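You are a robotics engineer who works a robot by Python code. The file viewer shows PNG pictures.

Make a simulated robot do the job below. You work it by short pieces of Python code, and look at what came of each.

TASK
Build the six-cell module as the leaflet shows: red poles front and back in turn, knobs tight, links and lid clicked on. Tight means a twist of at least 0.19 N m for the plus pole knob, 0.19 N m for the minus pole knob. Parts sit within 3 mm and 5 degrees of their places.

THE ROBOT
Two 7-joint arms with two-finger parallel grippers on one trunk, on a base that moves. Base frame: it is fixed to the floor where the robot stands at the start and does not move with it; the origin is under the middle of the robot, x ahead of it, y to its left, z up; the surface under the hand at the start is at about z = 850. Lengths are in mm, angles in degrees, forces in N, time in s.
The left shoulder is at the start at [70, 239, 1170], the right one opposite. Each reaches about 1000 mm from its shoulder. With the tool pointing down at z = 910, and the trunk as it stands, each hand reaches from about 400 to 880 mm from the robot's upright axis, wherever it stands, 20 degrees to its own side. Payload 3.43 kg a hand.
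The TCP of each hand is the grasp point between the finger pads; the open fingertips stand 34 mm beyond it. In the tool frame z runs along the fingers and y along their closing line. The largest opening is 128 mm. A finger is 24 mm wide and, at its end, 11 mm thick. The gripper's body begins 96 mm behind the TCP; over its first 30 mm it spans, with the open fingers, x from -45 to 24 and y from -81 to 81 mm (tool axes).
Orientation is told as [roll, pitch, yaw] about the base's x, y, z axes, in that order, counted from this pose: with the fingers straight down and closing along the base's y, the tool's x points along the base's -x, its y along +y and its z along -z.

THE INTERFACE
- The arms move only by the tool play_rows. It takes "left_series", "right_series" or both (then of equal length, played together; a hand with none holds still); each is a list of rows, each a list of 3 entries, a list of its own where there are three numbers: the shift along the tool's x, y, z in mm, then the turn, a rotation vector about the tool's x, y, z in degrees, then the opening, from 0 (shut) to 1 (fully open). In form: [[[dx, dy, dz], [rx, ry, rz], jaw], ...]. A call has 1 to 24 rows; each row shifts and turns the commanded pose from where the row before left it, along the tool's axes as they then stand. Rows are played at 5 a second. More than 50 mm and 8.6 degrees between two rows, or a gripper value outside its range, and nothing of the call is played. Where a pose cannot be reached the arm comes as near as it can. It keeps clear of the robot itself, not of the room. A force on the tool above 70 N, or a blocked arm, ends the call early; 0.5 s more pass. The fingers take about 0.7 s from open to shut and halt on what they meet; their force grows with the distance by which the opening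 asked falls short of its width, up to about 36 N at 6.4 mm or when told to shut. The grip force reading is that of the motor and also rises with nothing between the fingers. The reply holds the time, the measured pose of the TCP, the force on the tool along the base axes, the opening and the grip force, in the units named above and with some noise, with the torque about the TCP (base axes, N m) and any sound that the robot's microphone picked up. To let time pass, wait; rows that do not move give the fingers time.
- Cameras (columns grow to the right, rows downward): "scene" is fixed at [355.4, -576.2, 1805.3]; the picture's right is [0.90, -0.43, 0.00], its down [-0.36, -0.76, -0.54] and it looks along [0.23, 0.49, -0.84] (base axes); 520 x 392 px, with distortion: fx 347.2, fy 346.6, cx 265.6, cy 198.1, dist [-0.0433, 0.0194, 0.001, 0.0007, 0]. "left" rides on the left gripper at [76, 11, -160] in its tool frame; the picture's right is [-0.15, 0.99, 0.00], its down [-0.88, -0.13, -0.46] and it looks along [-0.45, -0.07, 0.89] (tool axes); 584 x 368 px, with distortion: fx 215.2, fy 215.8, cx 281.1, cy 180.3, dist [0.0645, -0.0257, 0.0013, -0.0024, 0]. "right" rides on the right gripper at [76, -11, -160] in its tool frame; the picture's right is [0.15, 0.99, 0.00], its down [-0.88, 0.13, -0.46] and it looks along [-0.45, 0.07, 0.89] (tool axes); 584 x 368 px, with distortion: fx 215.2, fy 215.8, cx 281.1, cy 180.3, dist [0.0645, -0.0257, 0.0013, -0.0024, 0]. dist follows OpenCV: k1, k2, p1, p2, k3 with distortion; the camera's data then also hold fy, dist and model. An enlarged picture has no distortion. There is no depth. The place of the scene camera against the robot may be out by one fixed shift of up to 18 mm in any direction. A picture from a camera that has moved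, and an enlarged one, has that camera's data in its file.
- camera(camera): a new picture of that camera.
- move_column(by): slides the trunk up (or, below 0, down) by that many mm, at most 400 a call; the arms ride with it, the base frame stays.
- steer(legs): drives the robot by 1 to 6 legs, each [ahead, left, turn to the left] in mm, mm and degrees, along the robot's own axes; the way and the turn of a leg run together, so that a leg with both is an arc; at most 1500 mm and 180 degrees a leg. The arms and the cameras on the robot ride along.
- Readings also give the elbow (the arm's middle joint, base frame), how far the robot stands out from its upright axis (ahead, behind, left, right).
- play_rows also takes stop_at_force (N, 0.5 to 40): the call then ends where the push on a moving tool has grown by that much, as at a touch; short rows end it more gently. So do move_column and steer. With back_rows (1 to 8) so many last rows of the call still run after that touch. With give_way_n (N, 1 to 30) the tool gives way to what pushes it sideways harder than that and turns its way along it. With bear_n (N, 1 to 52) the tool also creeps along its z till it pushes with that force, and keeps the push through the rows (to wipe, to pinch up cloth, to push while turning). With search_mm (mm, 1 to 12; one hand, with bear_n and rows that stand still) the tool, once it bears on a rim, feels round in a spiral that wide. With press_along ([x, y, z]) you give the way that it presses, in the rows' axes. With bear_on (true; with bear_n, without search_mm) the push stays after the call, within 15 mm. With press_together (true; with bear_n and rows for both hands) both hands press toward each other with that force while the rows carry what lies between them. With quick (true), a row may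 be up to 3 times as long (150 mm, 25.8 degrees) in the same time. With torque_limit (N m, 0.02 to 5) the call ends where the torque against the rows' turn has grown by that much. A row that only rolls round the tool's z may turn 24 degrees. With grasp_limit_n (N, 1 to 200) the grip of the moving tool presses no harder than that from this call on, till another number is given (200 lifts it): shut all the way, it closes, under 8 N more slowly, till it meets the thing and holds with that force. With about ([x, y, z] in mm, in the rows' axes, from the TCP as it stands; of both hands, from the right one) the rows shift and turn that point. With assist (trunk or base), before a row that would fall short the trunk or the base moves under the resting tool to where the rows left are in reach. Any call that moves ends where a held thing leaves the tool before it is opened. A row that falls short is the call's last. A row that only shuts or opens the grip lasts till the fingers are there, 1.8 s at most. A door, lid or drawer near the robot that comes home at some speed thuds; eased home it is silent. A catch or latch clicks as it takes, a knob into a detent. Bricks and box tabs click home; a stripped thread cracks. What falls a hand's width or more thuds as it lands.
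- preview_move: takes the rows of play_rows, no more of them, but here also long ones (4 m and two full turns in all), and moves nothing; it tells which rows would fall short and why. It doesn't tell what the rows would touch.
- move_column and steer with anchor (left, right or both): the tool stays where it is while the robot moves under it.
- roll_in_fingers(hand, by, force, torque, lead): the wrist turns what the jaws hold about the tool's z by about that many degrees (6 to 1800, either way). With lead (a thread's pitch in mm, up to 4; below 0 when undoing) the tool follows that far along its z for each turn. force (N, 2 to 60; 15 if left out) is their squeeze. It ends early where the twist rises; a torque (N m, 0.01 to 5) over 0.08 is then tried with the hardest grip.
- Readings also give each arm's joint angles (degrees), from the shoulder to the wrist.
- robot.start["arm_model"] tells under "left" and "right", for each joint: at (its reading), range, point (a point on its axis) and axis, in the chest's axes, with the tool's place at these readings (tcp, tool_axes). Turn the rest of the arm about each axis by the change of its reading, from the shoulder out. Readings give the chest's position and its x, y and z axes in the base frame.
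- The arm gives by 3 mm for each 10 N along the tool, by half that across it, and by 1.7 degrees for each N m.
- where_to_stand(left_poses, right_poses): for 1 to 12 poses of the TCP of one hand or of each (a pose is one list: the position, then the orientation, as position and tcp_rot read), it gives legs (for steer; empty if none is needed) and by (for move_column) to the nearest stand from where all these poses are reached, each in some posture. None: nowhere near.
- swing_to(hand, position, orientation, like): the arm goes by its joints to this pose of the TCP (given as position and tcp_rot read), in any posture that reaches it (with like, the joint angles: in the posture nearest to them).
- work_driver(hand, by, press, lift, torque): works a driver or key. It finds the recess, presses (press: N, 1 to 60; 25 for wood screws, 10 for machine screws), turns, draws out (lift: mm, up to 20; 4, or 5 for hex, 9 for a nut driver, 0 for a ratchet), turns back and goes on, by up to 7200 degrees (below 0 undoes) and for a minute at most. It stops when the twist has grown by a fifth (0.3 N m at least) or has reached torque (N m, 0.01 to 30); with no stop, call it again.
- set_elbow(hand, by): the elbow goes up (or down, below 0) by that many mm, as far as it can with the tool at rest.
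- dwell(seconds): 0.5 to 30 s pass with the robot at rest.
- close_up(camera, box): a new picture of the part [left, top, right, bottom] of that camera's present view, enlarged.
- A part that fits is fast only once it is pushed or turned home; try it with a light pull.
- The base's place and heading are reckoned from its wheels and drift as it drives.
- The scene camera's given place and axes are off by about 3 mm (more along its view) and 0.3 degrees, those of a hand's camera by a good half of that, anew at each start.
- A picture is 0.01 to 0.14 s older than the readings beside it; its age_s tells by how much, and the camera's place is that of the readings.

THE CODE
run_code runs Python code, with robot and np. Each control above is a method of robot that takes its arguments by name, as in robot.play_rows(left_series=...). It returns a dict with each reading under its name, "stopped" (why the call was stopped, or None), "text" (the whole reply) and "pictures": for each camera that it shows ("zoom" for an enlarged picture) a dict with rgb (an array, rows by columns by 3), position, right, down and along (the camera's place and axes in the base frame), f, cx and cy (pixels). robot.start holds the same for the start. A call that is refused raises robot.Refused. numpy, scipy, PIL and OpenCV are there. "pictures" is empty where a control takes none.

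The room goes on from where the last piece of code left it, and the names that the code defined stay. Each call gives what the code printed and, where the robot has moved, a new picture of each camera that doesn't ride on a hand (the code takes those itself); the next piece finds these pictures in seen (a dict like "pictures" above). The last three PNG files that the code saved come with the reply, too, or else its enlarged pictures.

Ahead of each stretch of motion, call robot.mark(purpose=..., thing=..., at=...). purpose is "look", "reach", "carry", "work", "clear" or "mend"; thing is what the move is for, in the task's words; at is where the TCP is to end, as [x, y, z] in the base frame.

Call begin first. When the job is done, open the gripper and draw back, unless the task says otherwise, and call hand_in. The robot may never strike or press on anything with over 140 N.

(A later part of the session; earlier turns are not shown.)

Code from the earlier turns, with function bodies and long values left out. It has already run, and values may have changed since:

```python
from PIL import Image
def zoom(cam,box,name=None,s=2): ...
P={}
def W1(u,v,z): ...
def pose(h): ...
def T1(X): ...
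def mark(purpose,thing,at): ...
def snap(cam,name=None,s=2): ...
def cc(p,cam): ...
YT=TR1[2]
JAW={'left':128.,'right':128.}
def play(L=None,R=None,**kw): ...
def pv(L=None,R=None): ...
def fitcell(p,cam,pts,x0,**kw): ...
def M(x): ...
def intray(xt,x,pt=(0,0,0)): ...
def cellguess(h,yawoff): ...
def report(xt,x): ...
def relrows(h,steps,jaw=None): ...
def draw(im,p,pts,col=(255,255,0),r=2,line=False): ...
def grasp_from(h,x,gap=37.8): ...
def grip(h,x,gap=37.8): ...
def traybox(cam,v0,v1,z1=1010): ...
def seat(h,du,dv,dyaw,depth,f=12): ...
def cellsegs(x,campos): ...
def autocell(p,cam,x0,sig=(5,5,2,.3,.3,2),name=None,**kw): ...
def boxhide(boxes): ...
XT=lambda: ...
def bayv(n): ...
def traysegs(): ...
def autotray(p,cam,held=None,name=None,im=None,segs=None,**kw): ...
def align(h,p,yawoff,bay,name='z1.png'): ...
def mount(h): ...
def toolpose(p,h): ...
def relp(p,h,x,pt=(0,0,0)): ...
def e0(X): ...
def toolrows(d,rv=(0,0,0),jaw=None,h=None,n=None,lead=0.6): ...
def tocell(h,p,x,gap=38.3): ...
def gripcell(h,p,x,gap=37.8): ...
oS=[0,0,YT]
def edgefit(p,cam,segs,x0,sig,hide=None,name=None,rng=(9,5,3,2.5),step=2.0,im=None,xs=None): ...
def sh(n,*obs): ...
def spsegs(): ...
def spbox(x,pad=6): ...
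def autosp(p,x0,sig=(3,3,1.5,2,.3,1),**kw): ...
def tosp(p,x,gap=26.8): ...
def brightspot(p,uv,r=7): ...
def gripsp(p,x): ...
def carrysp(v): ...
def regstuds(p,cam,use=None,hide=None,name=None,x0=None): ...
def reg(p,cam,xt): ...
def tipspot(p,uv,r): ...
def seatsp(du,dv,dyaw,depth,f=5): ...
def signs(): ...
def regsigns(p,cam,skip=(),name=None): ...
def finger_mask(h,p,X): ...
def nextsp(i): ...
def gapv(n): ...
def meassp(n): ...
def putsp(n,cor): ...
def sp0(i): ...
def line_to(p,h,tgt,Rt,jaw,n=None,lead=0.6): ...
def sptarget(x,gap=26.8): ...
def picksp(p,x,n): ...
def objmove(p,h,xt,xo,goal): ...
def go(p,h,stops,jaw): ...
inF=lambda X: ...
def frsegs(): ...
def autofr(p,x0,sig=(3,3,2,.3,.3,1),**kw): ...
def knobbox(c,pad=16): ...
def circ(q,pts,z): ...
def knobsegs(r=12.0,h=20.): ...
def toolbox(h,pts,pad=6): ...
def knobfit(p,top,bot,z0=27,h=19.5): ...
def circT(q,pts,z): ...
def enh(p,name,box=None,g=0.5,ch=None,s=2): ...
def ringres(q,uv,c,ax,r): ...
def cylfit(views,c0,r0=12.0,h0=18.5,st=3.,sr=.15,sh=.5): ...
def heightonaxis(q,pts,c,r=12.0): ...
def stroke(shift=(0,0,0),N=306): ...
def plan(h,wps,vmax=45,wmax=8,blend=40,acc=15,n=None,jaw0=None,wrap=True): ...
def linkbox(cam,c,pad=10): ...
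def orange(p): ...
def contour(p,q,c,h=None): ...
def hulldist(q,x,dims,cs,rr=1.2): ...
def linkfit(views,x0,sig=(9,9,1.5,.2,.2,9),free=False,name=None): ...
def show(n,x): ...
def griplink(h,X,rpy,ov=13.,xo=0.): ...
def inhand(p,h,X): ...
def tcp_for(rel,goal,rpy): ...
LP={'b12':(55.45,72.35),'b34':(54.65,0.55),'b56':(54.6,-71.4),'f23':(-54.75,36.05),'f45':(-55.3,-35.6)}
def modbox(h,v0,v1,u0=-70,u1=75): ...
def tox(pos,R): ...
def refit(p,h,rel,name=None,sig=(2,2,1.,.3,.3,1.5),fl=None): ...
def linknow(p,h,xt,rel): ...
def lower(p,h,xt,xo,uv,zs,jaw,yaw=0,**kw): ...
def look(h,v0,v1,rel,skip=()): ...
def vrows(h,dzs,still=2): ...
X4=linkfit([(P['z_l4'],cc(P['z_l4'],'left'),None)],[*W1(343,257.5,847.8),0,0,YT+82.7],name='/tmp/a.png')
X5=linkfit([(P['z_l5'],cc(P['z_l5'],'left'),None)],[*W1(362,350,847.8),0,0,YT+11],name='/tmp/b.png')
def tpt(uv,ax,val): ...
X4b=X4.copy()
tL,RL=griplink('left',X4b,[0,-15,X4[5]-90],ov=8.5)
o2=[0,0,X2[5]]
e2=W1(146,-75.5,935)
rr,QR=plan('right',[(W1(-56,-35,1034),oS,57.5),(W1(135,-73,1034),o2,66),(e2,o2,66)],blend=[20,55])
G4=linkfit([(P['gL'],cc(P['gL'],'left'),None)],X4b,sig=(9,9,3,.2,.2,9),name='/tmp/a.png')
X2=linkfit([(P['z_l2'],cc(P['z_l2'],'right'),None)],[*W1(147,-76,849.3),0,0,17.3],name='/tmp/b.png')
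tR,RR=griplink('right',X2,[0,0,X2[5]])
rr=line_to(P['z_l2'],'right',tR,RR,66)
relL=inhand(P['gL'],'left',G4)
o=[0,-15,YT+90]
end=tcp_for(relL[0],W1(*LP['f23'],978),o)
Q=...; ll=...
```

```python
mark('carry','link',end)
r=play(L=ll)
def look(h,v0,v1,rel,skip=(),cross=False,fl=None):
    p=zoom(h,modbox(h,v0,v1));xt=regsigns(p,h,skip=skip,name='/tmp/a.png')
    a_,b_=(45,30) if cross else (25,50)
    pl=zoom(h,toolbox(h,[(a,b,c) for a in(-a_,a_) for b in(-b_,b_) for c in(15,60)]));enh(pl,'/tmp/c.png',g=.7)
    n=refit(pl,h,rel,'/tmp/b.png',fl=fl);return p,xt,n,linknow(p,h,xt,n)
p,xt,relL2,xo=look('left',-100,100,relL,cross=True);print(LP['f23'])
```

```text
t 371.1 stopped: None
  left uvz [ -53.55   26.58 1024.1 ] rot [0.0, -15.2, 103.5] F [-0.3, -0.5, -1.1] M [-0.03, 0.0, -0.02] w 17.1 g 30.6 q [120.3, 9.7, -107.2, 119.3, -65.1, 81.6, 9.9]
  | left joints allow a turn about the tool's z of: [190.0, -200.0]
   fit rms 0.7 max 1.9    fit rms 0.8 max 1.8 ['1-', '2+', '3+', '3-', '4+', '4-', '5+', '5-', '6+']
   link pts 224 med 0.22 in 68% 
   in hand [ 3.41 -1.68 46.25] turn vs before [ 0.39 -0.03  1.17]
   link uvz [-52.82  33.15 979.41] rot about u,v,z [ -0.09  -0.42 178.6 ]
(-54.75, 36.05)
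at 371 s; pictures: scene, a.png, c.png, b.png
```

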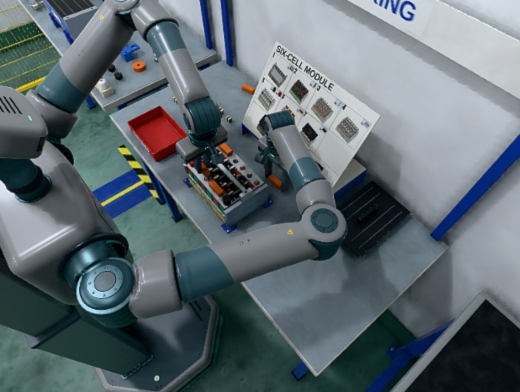

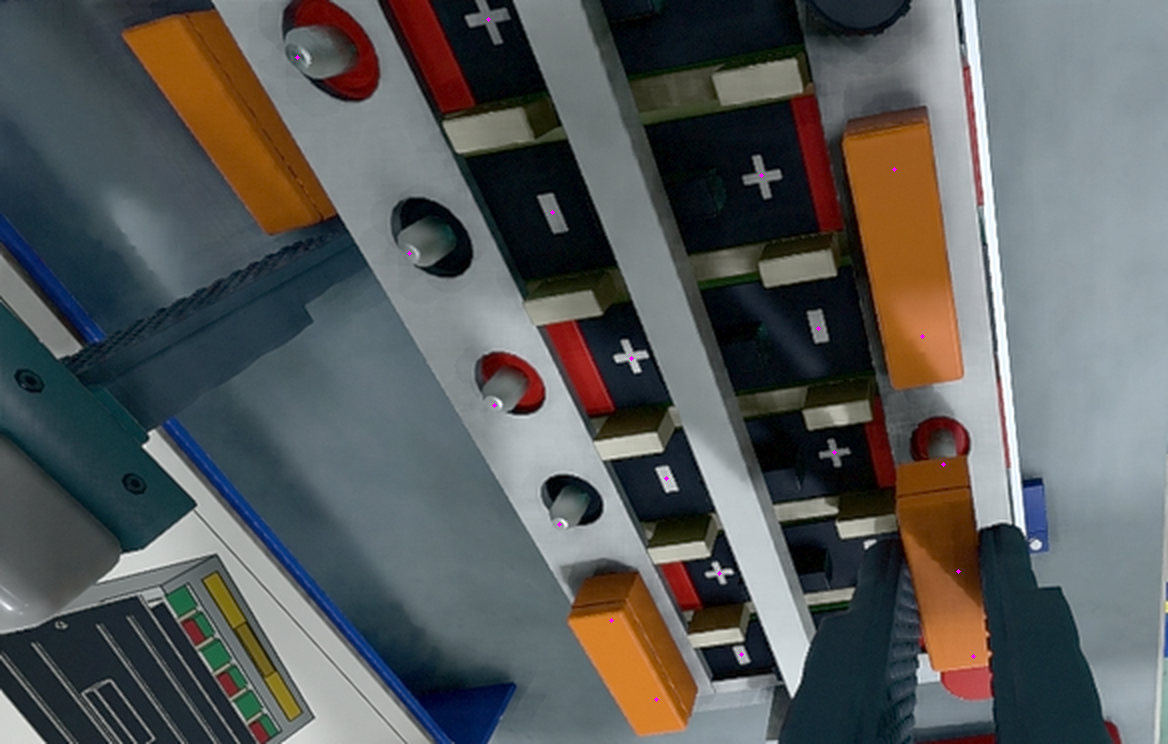

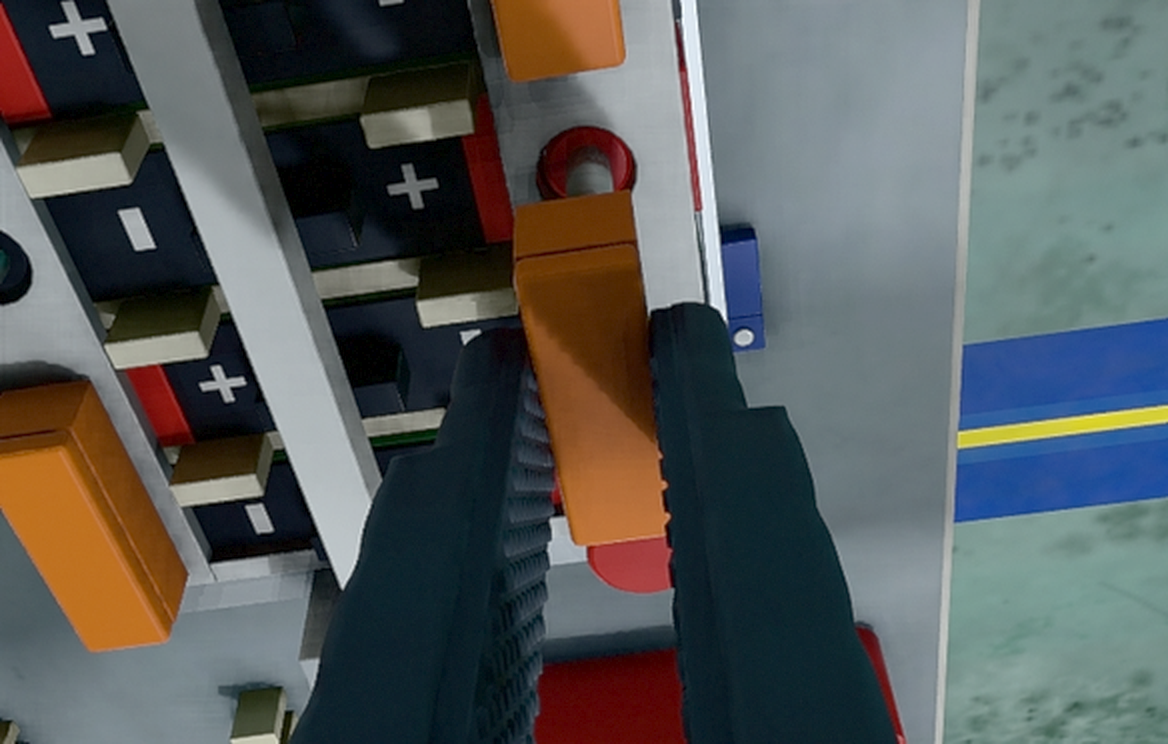

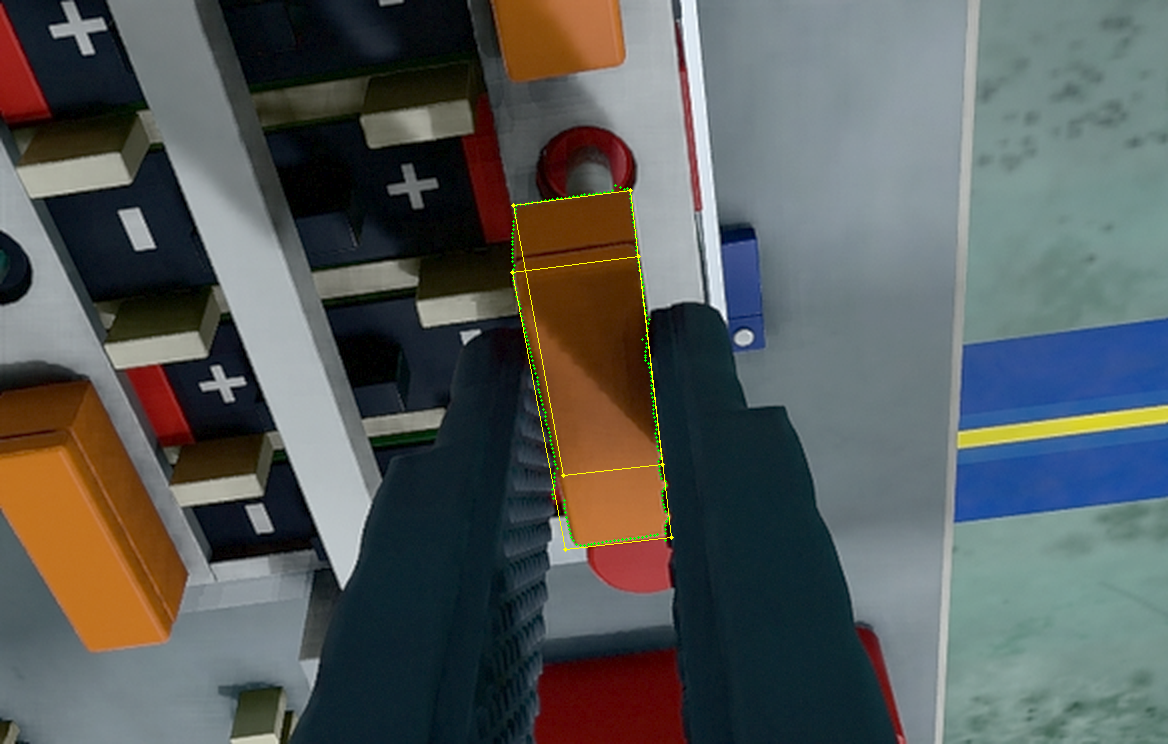

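```python
xo=linknow(p,'left',xt,relL)
r=lower(p,'left',xt,xo,LP['f23'],[976.5,972,967,962,957,952,948,945,942.5,942.5,942.5],9,yaw=180,stop_at_force=18)
p,xt,relL3,xo=look('left',-100,100,relL,cross=True);linknow(p,'left',xt,relL)
```

```text
link uvz [-53.36  33.3  979.28] rot about u,v,z [  0.02  -0.39 179.83]
t 373.6 stopped: stopped in row 10 (left hand): the force on the tool changed by as much as was asked; the commanded pose now lies on the row's line, as far along as the tool got
  left uvz [-55.77  28.04 996.4 ] rot [0.0, -14.9, 103.8] F [-3.6, 0.8, 0.3] M [0.05, 0.01, 0.04] w 17.1 g 30.6 q [117.8, 9.4, -109.0, 120.7, -68.5, 79.8, 12.1]
  | left joints allow a turn about the tool's z of: [190.0, -190.0]
  | heard: snap
  | stopped in row 10 (left hand): the force on the tool changed by as much as was asked; the commanded pose now lies on the row's line, as far along as the tool got
   fit rms 0.7 max 1.7    fit rms 0.6 max 1.7 ['1-', '2+', '3+', '3-', '4-', '5+', '5-']
   link pts 224 med 0.25 in 61% 
   in hand [ 3.51 -1.5  45.76] turn vs before [ 0.31 -0.05  0.98]
   link uvz [-54.85  35.5  951.88] rot about u,v,z [ -0.21  -0.08 179.13]
   link uvz [-55.21  35.86 951.3 ] rot about u,v,z [   0.14    0.01 -179.84]
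at 374 s; pictures: scene, a.png, c.png, b.png
```

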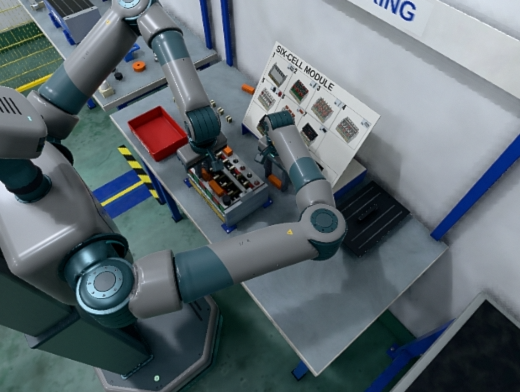

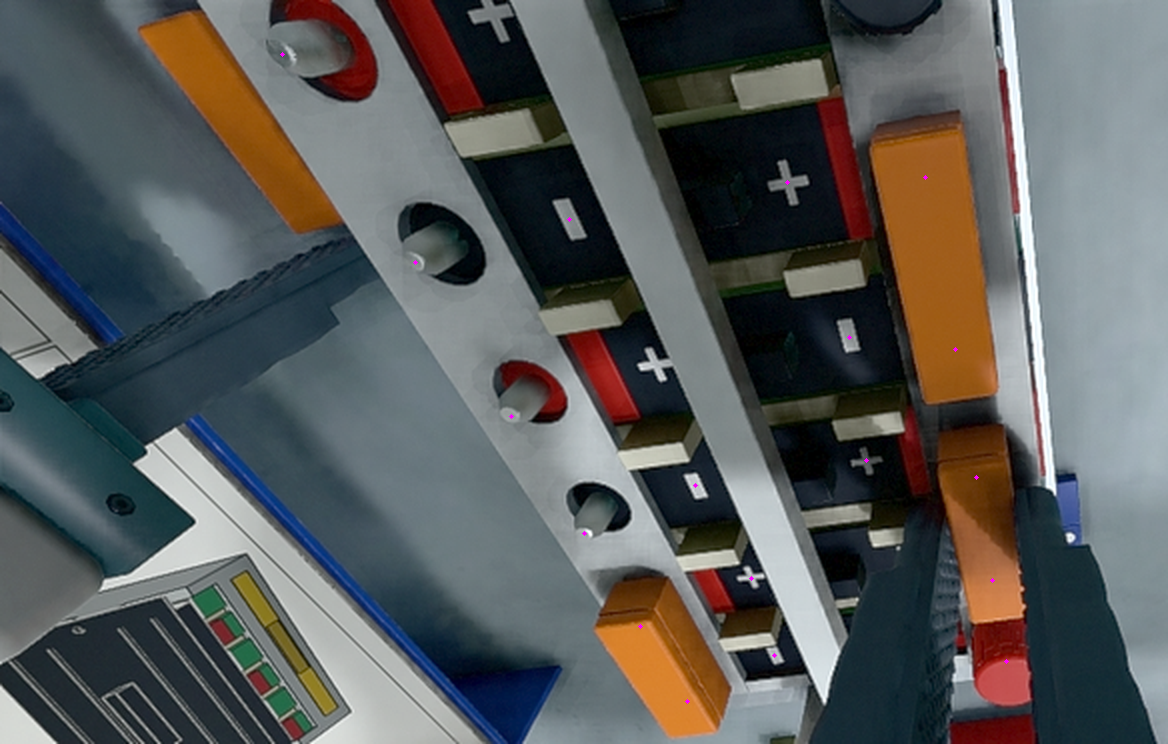

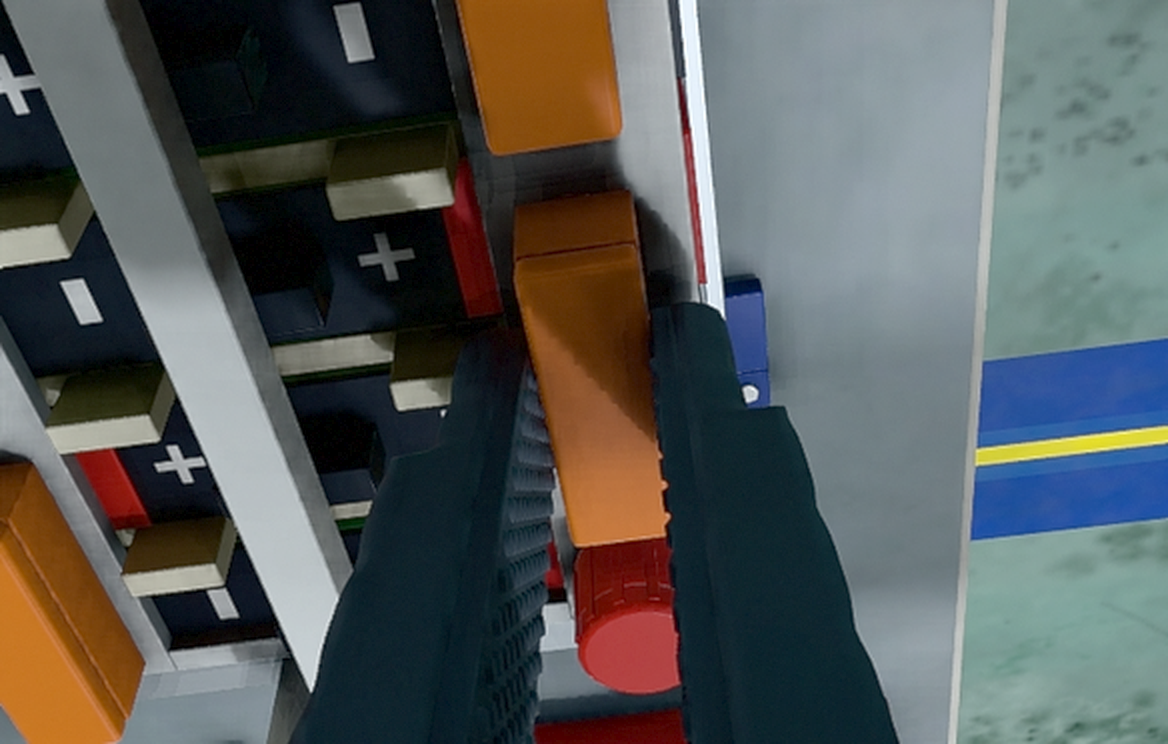

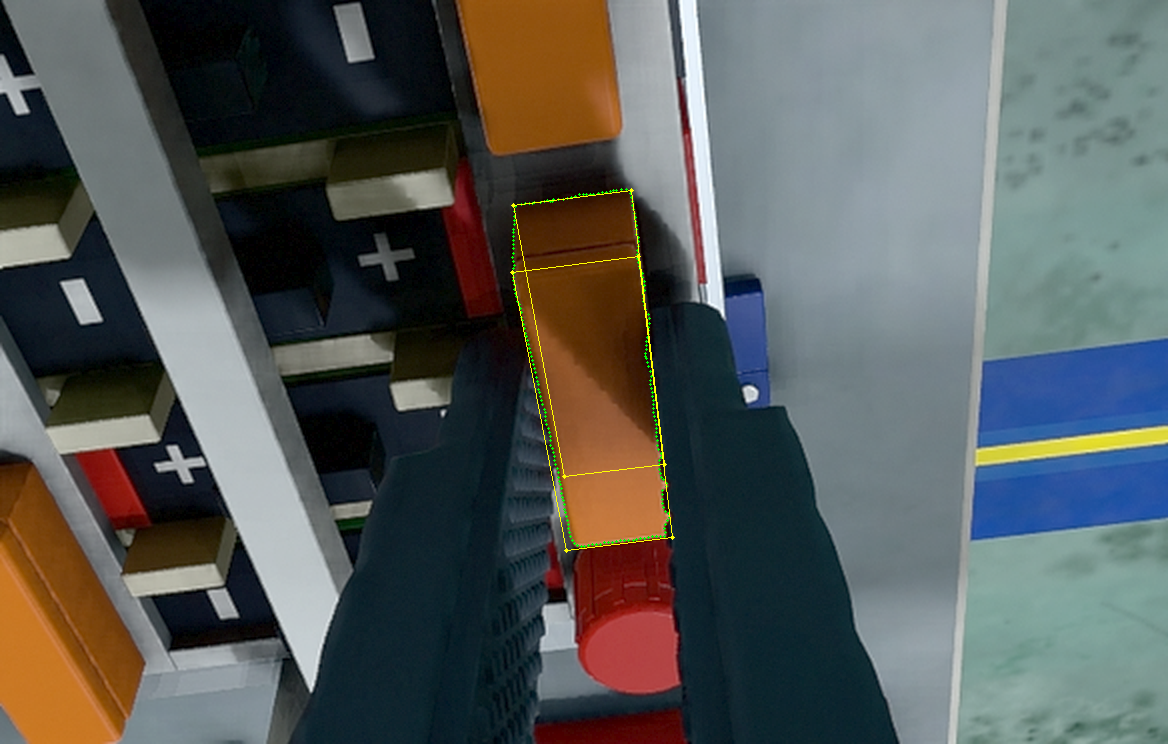

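```python
mark('work','link',pose('left')[0])
r=play(L=vrows('left',[2.2]))
p=zoom('left',modbox('left',-100,100));xt=regsigns(p,'left');linknow(p,'left',xt,relL);qq=reg(p,'left',xt)
for n in('f45','b12'):
    x=linkfit([(p,qq,None)],[*W1(*LP[n],950),0,0,YT],sig=(1,1,5,.2,.2,1));show(n,x)
```

```text
t 374.3 stopped: None
  left uvz [-55.77  28.04 996.4 ] rot [0.0, -14.9, 103.8] F [-2.3, -1.2, -7.4] M [0.04, 0.04, 0.02] w 17.1 g 31.1 q [117.8, 9.5, -108.9, 120.8, -68.5, 79.7, 12.3]
  | left joints allow a turn about the tool's z of: [190.0, -190.0]
   fit rms 0.7 max 1.6    fit rms 0.7 max 1.7 ['1-', '2+', '3+', '3-', '4-', '5+', '5-']
   link uvz [-55.21  35.85 951.34] rot about u,v,z [   0.15   -0.07 -179.83]
   link pts 179 med 0.10 in 93% f45 uvz [-55.12 -35.65 950.95] tilt [-0.01 -0.03] yaw abs 13.56 rel 0.08 []
   link pts 100 med 0.19 in 88% b12 uvz [ 54.44  71.5  951.01] tilt [0.03 0.02] yaw abs 13.35 rel -0.13 []
at 374 s; pictures: scene, 547_zoom.png
```

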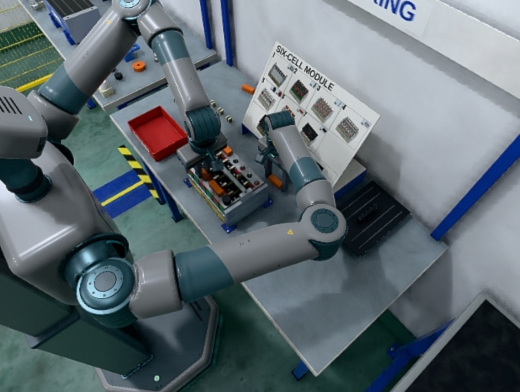

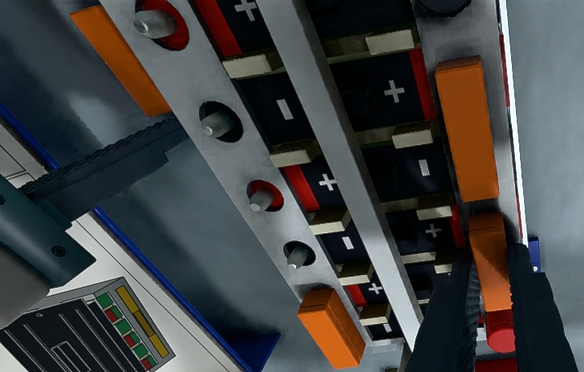

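```python
P['gR']=zoom('right',toolbox('right',[(a,b,c) for a in(-25,25) for b in(-50,50) for c in(15,45)]))
G2=linkfit([(P['gR'],cc(P['gR'],'right'),None)],X2,sig=(9,9,3,.2,.2,9),name='/tmp/a.png');show('l2',G2);a=relp(P['gR'],'right',G2,(0,0,19));print(a.round(2))
assert abs(a[0])<2.5 and abs(a[1])<3 and 18<a[2]<25
mark('clear','link',pose('left')[0])
r=play(L=[[[0,0,0],[0,0,0],24/128]],R=[[[0,0,0],[0,0,0],44/128]])
relR=inhand(P['gR'],'right',G2);endR=tcp_for(relR[0],W1(*LP['b56'],977),oS)
rr,QR=plan('right',[(W1(143,-76,1030),[0,0,16],None),(endR+[0,0,17],oS,None),(endR,oS,None)],blend=[50,17],vmax=30,acc=10)
o5=[0,-17,X5[5]];t5,R5=griplink('left',X5,o5);e5=t5-R5[:,2]*48
ll,QL=plan('left',[(W1(-56,22,1052),[0,-15,YT+90],24),(W1(150,290,1050),[0,-16,50],66),(e5-R5[:,2]*45,o5,66),(e5,o5,66)],blend=[30,100,40])
rr=[[[0,0,0],[0,0,0],44/128]]*3+rr
pv(ll,rr);print(np.c_[np.array([T1(q[:3]) for q in QL]),QL[:,5]].round(0));print(np.array([T1(q[:3]) for q in QR]).round(0))
```

```text
link pts 336 med 0.13 in 100% l2 uvz [146.6  -76.09 849.54] tilt [-0.03  0.33] yaw abs 17.05 rel 3.57 []
[ 0.76  2.4  21.8 ]
t 376.4 stopped: None
  left uvz [-55.43  28.17 996.6 ] rot [0.0, -14.9, 103.8] F [0.2, 0.0, -0.5] M [0.0, 0.0, 0.04] w 24.4 g 0.1 q [117.8, 9.5, -108.9, 120.7, -68.5, 79.8, 12.1]
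  right uvz [146.53 -74.76 892.  ] rot [0.1, 0.2, 17.3] F [-0.1, 0.8, 0.6] M [0.06, -0.01, 0.0] w 53.3 g 32.6 q [86.0, 23.4, -89.8, 93.8, -93.8, 88.7, -113.5]
  | left joints allow a turn about the tool's z of: [190.0, -190.0]
  | right joints allow a turn about the tool's z of: [290.0, -50.0]
  | heard: pop
left 16 rows: every row is in reach
right 13 rows: every row is in reach
[[ -55.   28.  997.  104.]
 [ -56.   27. 1011.  104.]
 [ -54.   26. 1039.  103.]
 [ -29.   56. 1052.   97.]
 [  -3.   91. 1051.   90.]
 [  23.  125. 1051.   83.]
 [  50.  159. 1051.   76.]
 [  76.  194. 1051.   69.]
 [ 103.  228. 1050.   62.]
 [ 133.  258. 1046.   56.]
 [ 167.  284. 1039.   50.]
 [ 204.  303. 1027.   44.]
 [ 243.  317. 1013.   39.]
 [ 281.  328.  997.   35.]
 [ 317.  338.  975.   31.]
 [ 332.  343.  951.   30.]
 [ 336.  344.  937.   30.]]
[[ 147.  -75.  892.]
 [ 146.  -75.  901.]
 [ 146.  -75.  920.]
 [ 145.  -75.  947.]
 [ 144.  -76.  975.]
 [ 141.  -76. 1002.]
 [ 126.  -75. 1024.]
 [ 100.  -75. 1032.]
 [  72.  -74. 1034.]
 [  57.  -74. 1027.]
 [  55.  -74. 1018.]]
at 376 s; pictures: scene, a.png
```

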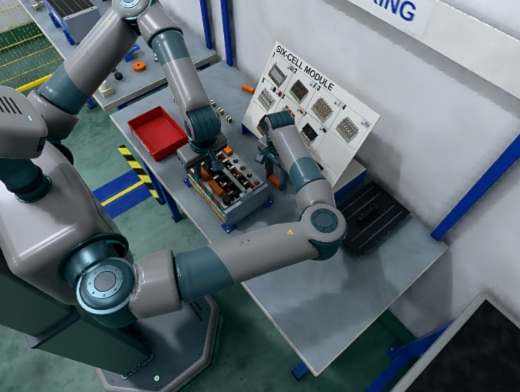

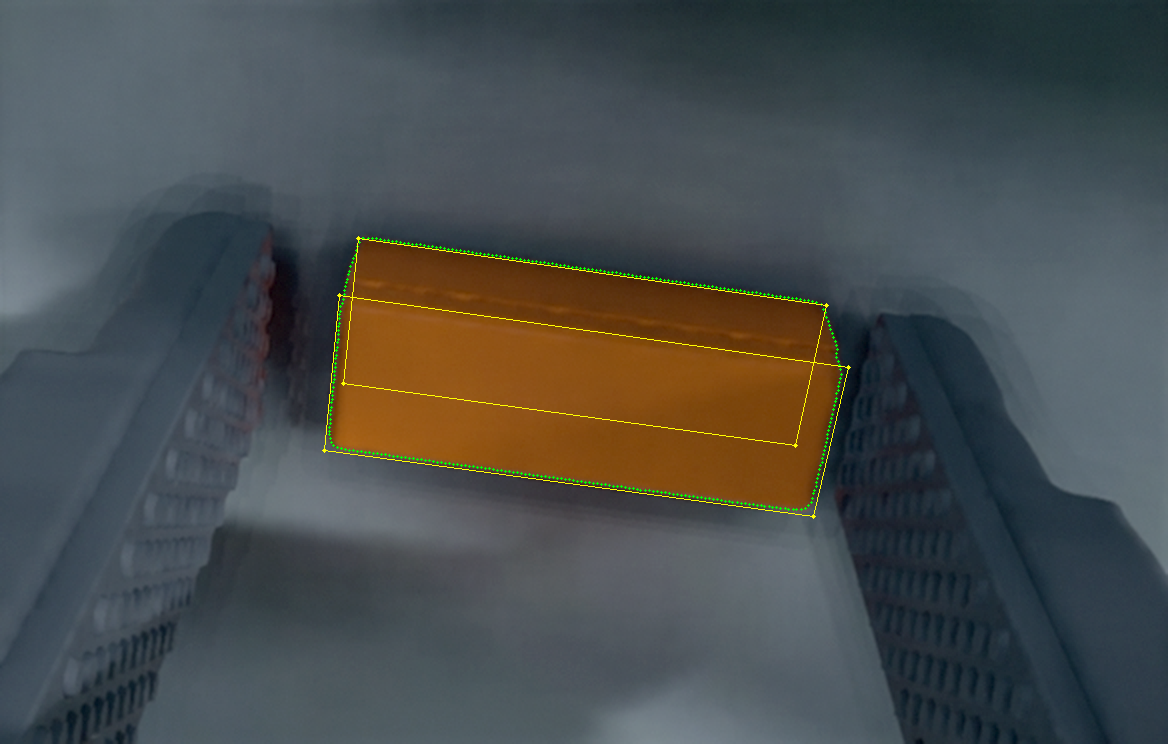

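```python
p=zoom('left',modbox('left',-100,100));xt=regsigns(p,'left',name='/tmp/a.png');qq=reg(p,'left',xt)
pl=zoom('left',toolbox('left',[(a,b,c) for a in(-45,45) for b in(-30,30) for c in(15,60)]));enh(pl,'/tmp/c.png',g=.7)
n=refit(pl,'left',relL,'/tmp/b.png',sig=(2,2,3,.5,.5,1.5));linknow(p,'left',xt,n);linknow(p,'left',xt,relL)
for n in('f45','b12','f23'):
    x=linkfit([(p,qq,None)],[*W1(*LP[n],950),0,0,YT],sig=(1,1,5,.2,.2,1));show(n,x)
```

```text
fit rms 0.7 max 1.8    fit rms 2.2 max 6.0 ['1-', '3-', '4-', '5+', '5-']
   link pts 223 med 0.12 in 100% 
   in hand [ 3.73 -0.9  46.37] turn vs before [ 0.28 -0.03  0.18]
   link uvz [-55.57  35.34 952.32] rot about u,v,z [   0.4     0.07 -179.92]
   link uvz [-55.33  35.76 952.38] rot about u,v,z [   0.05    0.02 -179.67]
   link pts 177 med 0.10 in 90% f45 uvz [-55.35 -35.76 951.41] tilt [-0.01 -0.01] yaw abs 13.83 rel 0.34 []
   link pts 102 med 0.20 in 90% b12 uvz [ 53.97  71.63 951.75] tilt [0.04 0.02] yaw abs 13.57 rel 0.09 []
   link pts 125 med 0.18 in 87% f23 uvz [-55.44  35.38 952.  ] tilt [ 0.02 -0.02] yaw abs 13.52 rel 0.04 []
at 376 s; pictures: a.png, c.png, b.png
```

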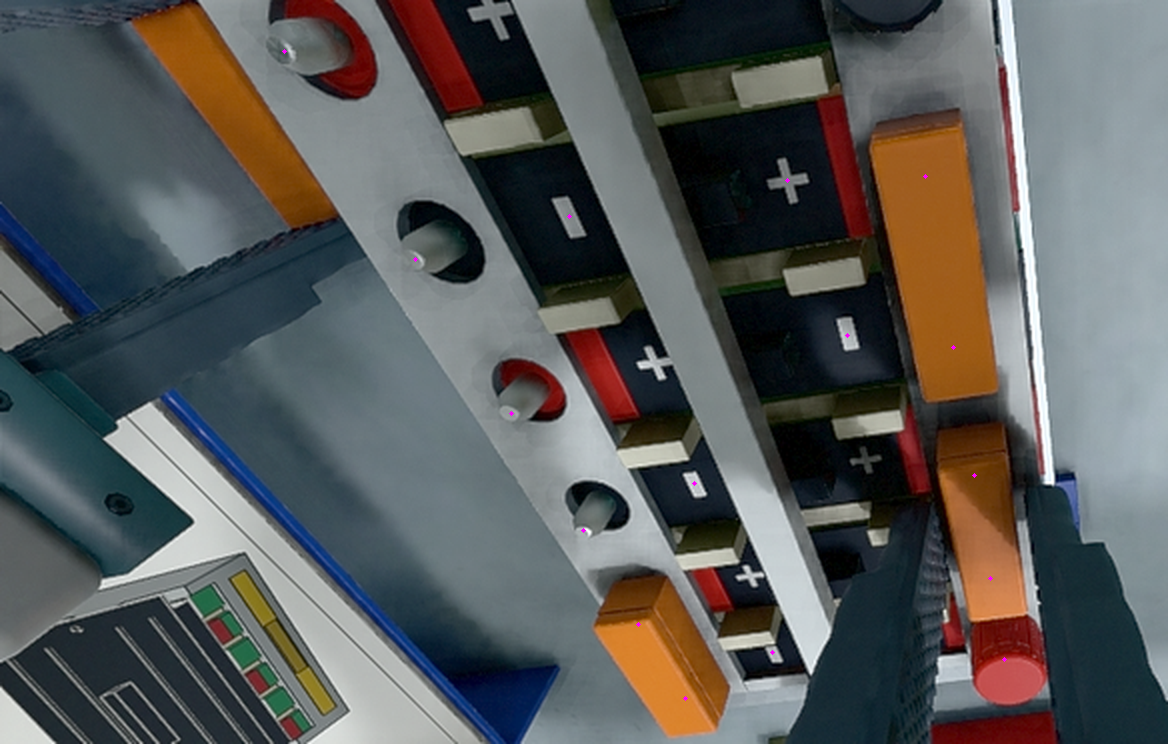

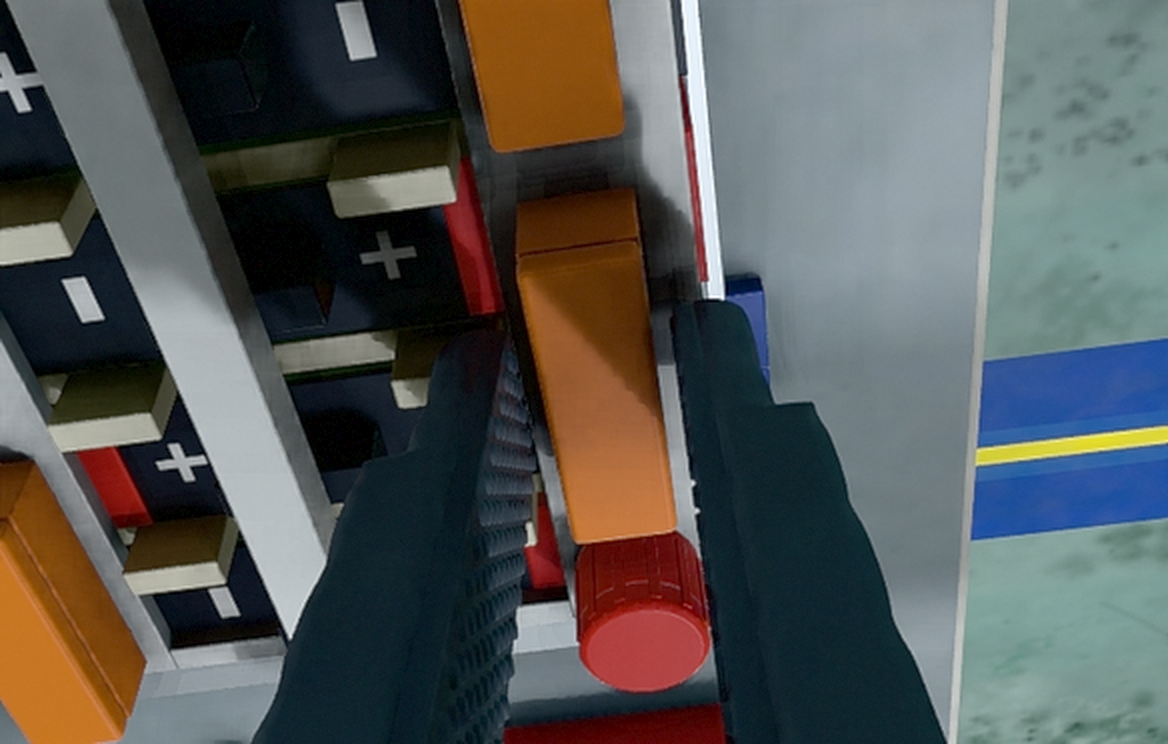

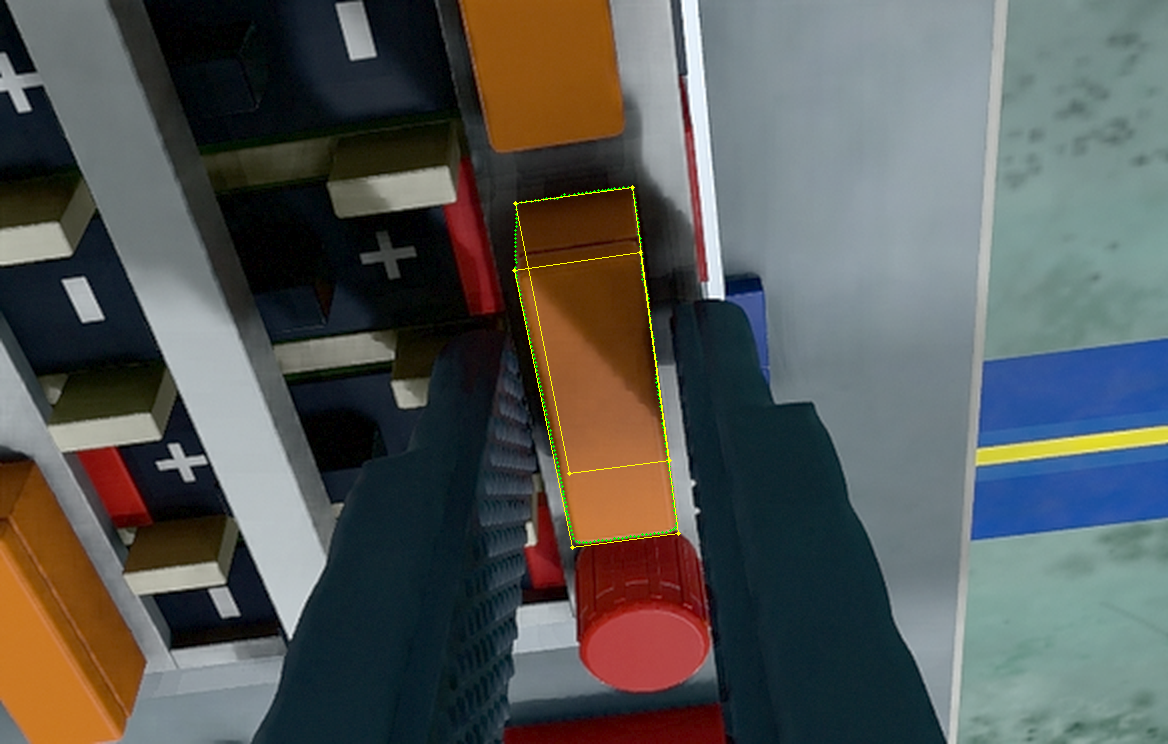

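```python
mark('mend','link',pose('left')[0])
rows=[[[0,0,0],[0,0,0],9/128]];JAW['left']=9
r=play(L=rows+vrows('left',[1.5]))
p=zoom('left',modbox('left',-100,100));xt=regsigns(p,'left');linknow(p,'left',xt,relL)
```

```text
t 377.6 stopped: None
  left uvz [-55.75  28.14 996.9 ] rot [0.1, -14.9, 103.7] F [-2.0, -2.3, -6.9] M [-0.04, 0.0, -0.03] w 17.1 g 31.7 q [117.8, 9.5, -108.8, 120.7, -68.4, 79.8, 12.1]
  | left joints allow a turn about the tool's z of: [190.0, -200.0]
  | heard: snap
   fit rms 0.8 max 2.1    fit rms 0.7 max 1.8 ['1-', '2+', '3+', '3-', '4-', '5+', '5-']
   link uvz [-55.11  35.97 951.8 ] rot about u,v,z [  -0.04   -0.01 -179.88]
at 378 s; pictures: scene, 563_zoom.png
```

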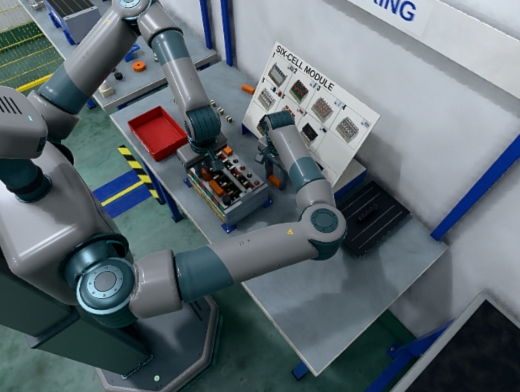

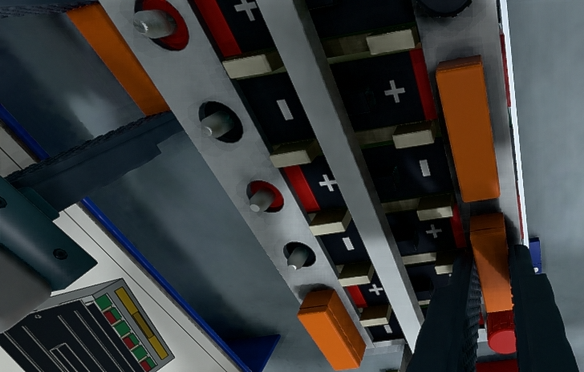

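```python
r=play(L=vrows('left',[-3,-3,-1.5]))
```

```text
t 378.7 stopped: None
  left uvz [-55.68  28.02 996.9 ] rot [0.1, -15.0, 103.7] F [-3.9, 1.0, 12.3] M [0.0, 0.12, -0.03] w 17.1 g 31.5 q [117.6, 9.4, -108.9, 120.4, -68.5, 80.0, 11.9]
  | left joints allow a turn about the tool's z of: [190.0, -190.0]
at 379 s; pictures: scene
```

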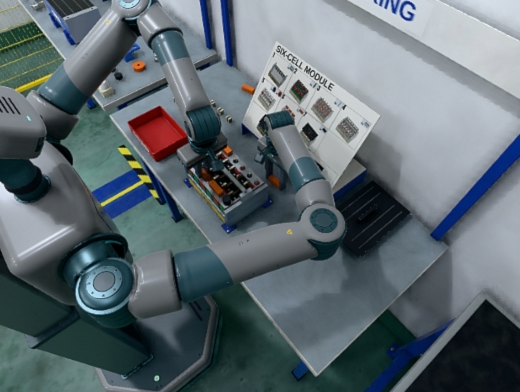

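```python
r=play(L=vrows('left',[4.2]))
mark('clear','link',pose('left')[0])
r=play(L=[[[0,0,0],[0,0,0],24/128]])
p=zoom('left',modbox('left',-100,100));xt=regsigns(p,'left',name='/tmp/a.png');qq=reg(p,'left',xt)
for n in('f45','b12','f23'):
    x=linkfit([(p,qq,None)],[*W1(*LP[n],950),0,0,YT],sig=(1,1,5,.2,.2,1));show(n,x)
pl=zoom('left',toolbox('left',[(a,b,c) for a in(-45,45) for b in(-30,30) for c in(15,60)]));enh(pl,'/tmp/c.png',g=.7)
```

```text
t 379.4 stopped: None
  left uvz [-55.68  28.02 996.9 ] rot [0.1, -14.9, 103.7] F [-2.3, 0.0, 1.4] M [-0.05, 0.07, -0.01] w 17.1 g 31.7 q [117.7, 9.5, -108.8, 120.6, -68.5, 80.0, 12.1]
  | left joints allow a turn about the tool's z of: [190.0, -190.0]
t 380.2 stopped: None
  left uvz [-54.05  27.94 996.5 ] rot [0.1, -15.0, 103.7] F [0.0, -0.2, 0.9] M [0.0, 0.01, 0.04] w 24.1 g 0.1 q [117.6, 9.5, -108.8, 120.4, -68.5, 80.0, 12.0]
  | left joints allow a turn about the tool's z of: [190.0, -190.0]
   fit rms 0.5 max 1.0    fit rms 0.5 max 0.9 ['2+', '3-', '4-', '5+', '5-']
   link pts 177 med 0.11 in 92% f45 uvz [-55.13 -35.6  950.99] tilt [-0.01 -0.  ] yaw abs 13.64 rel 0.15 []
   link pts 101 med 0.21 in 90% b12 uvz [ 54.48  71.46 951.11] tilt [0.03 0.02] yaw abs 13.48 rel 0.00 []
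   link pts 125 med 0.16 in 83% f23 uvz [-55.05  35.66 951.49] tilt [ 0.02 -0.03] yaw abs 13.37 rel -0.11 []
at 380 s; pictures: scene, a.png, c.png
```

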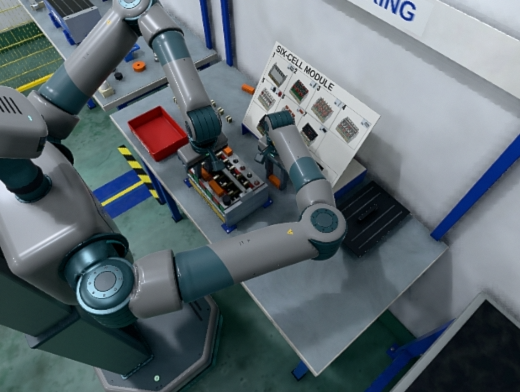

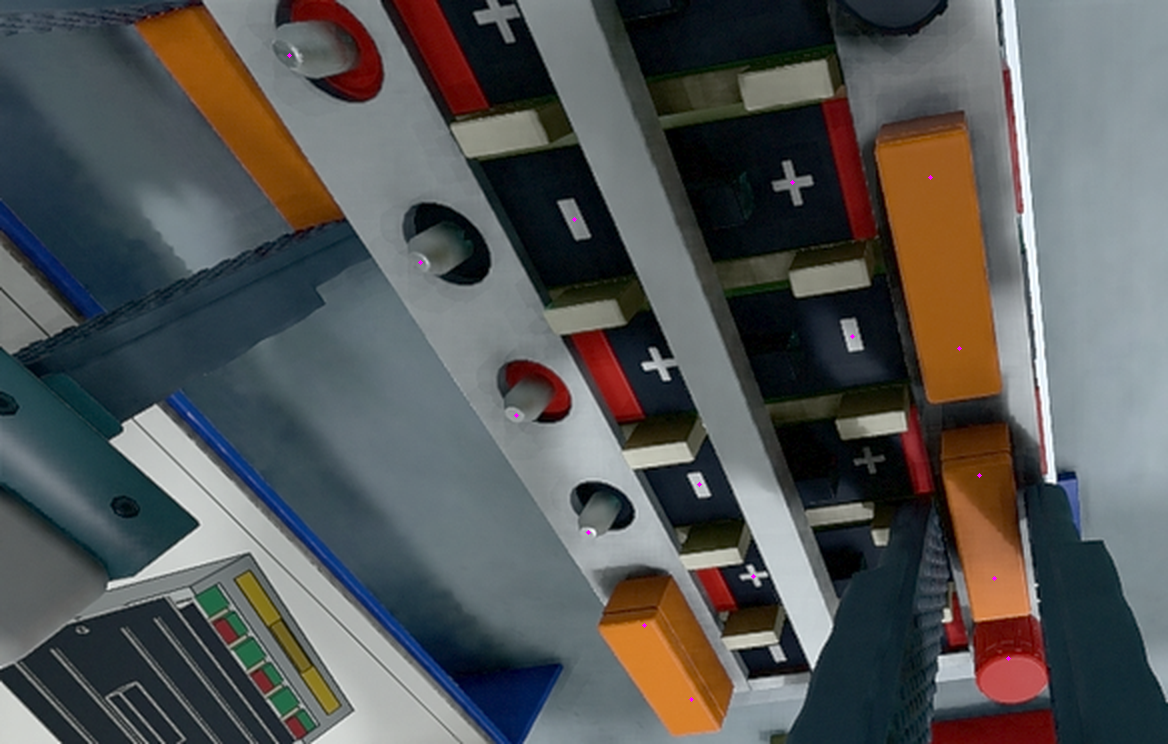

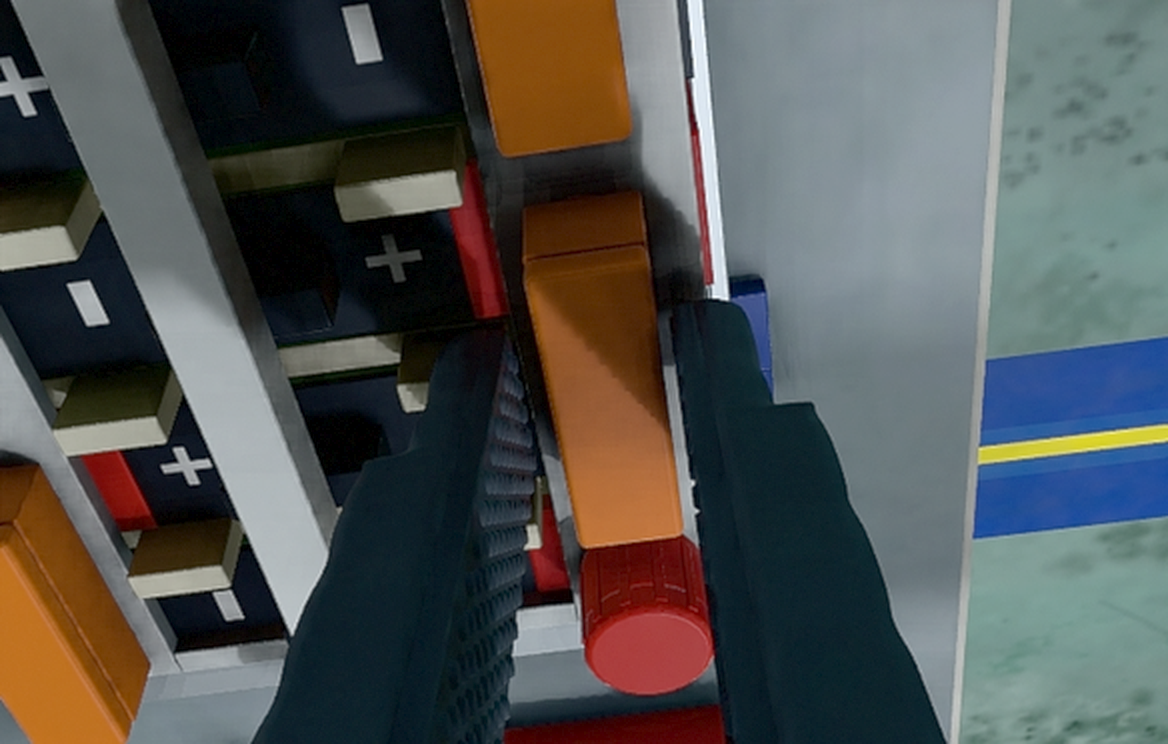

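```python
relR=(np.array([relR[0][0],0.25,relR[0][2]]),relR[1]);endR=tcp_for(relR[0],W1(*LP['b56'],977),oS)
rr,QR=plan('right',[(W1(143,-76,1030),[0,0,16],None),(endR+[0,0,17],oS,None),(endR,oS,None)],blend=[50,17],vmax=30,acc=10)
ll,QL=plan('left',[(W1(-55,24,1054),[0,-15,YT+90],24),(W1(150,290,1052),[0,-16,50],66),(e5-R5[:,2]*45,o5,66),(e5,o5,66)],blend=[26,100,40])
rr=[[[0,0,0],[0,0,0],44/128]]*3+rr
pv(ll,rr);print(np.c_[np.array([T1(q[:3]) for q in QL]),QL[:,5:]].round(0)[:6])
mark('carry','link',endR)
r=play(L=ll,R=rr)
P['z_l5']=zoom('left',linkbox('left',W1(358,349.5,867)))
X5=linkfit([(P['z_l5'],cc(P['z_l5'],'left'),None)],[*W1(358,349.5,849),0,0,YT+16.5],name='/tmp/d.png');show('l5',X5);print(relp(P['z_l5'],'left',X5,(0,0,19)).round(2))
p,xt,relR2,xo=look('right',-115,70,relR);print(LP['b56'])
Image.open('/tmp/a.png').save('/tmp/a.png');Image.open('/tmp/d.png').save('/tmp/d.png')
```

```text
left 16 rows: every row is in reach
right 13 rows: every row is in reach
[[ -54.   28.  996.  104.   24.]
 [ -54.   27. 1011.  104.   24.]
 [ -54.   26. 1040.  103.   24.]
 [ -31.   56. 1054.   97.   29.]
 [  -4.   90. 1054.   90.   34.]
 [  22.  124. 1053.   83.   40.]]
t 384.6 stopped: None
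  left uvz [335.46 344.75 938.1 ] rot [0.1, -17.3, 30.3] F [0.1, 0.0, -0.2] M [0.0, -0.01, 0.0] w 65.4 g 0.1 q [99.0, 35.8, -108.4, 67.9, -91.8, 69.3, -129.4]
  right uvz [  55.16  -71.57 1018.3 ] rot [0.1, 0.1, 13.4] F [0.1, 0.3, 0.1] M [0.04, 0.0, -0.02] w 53.3 g 32.3 q [95.7, 26.3, -83.1, 110.7, -82.0, 96.7, -95.0]
  | left joints allow a turn about the tool's z of: [40.0, -300.0]
  | right joints allow a turn about the tool's z of: [270.0, -70.0]
   link pts 290 med 0.22 in 100% l5 uvz [359.33 350.19 850.02] tilt [0.02 0.1 ] yaw abs 30.02 rel 16.53 []
[-2.14 -0.54 73.29]
   fit rms 0.8 max 2.1    fit rms 0.8 max 2.1 ['1+', '1-', '2+', '2-', '3+', '3-', '4+', '4-', '5+', '5-', '6+', '6-']
   link pts 321 med 0.09 in 100% 
   in hand [ 0.46  0.27 41.61] turn vs before [ 0.08  0.27 -0.06]
   link uvz [ 54.8  -71.16 974.59] rot about u,v,z [-0.18  0.54 -0.07]
(54.6, -71.4)
at 385 s; pictures: scene, b.png, a.png, d.png
```

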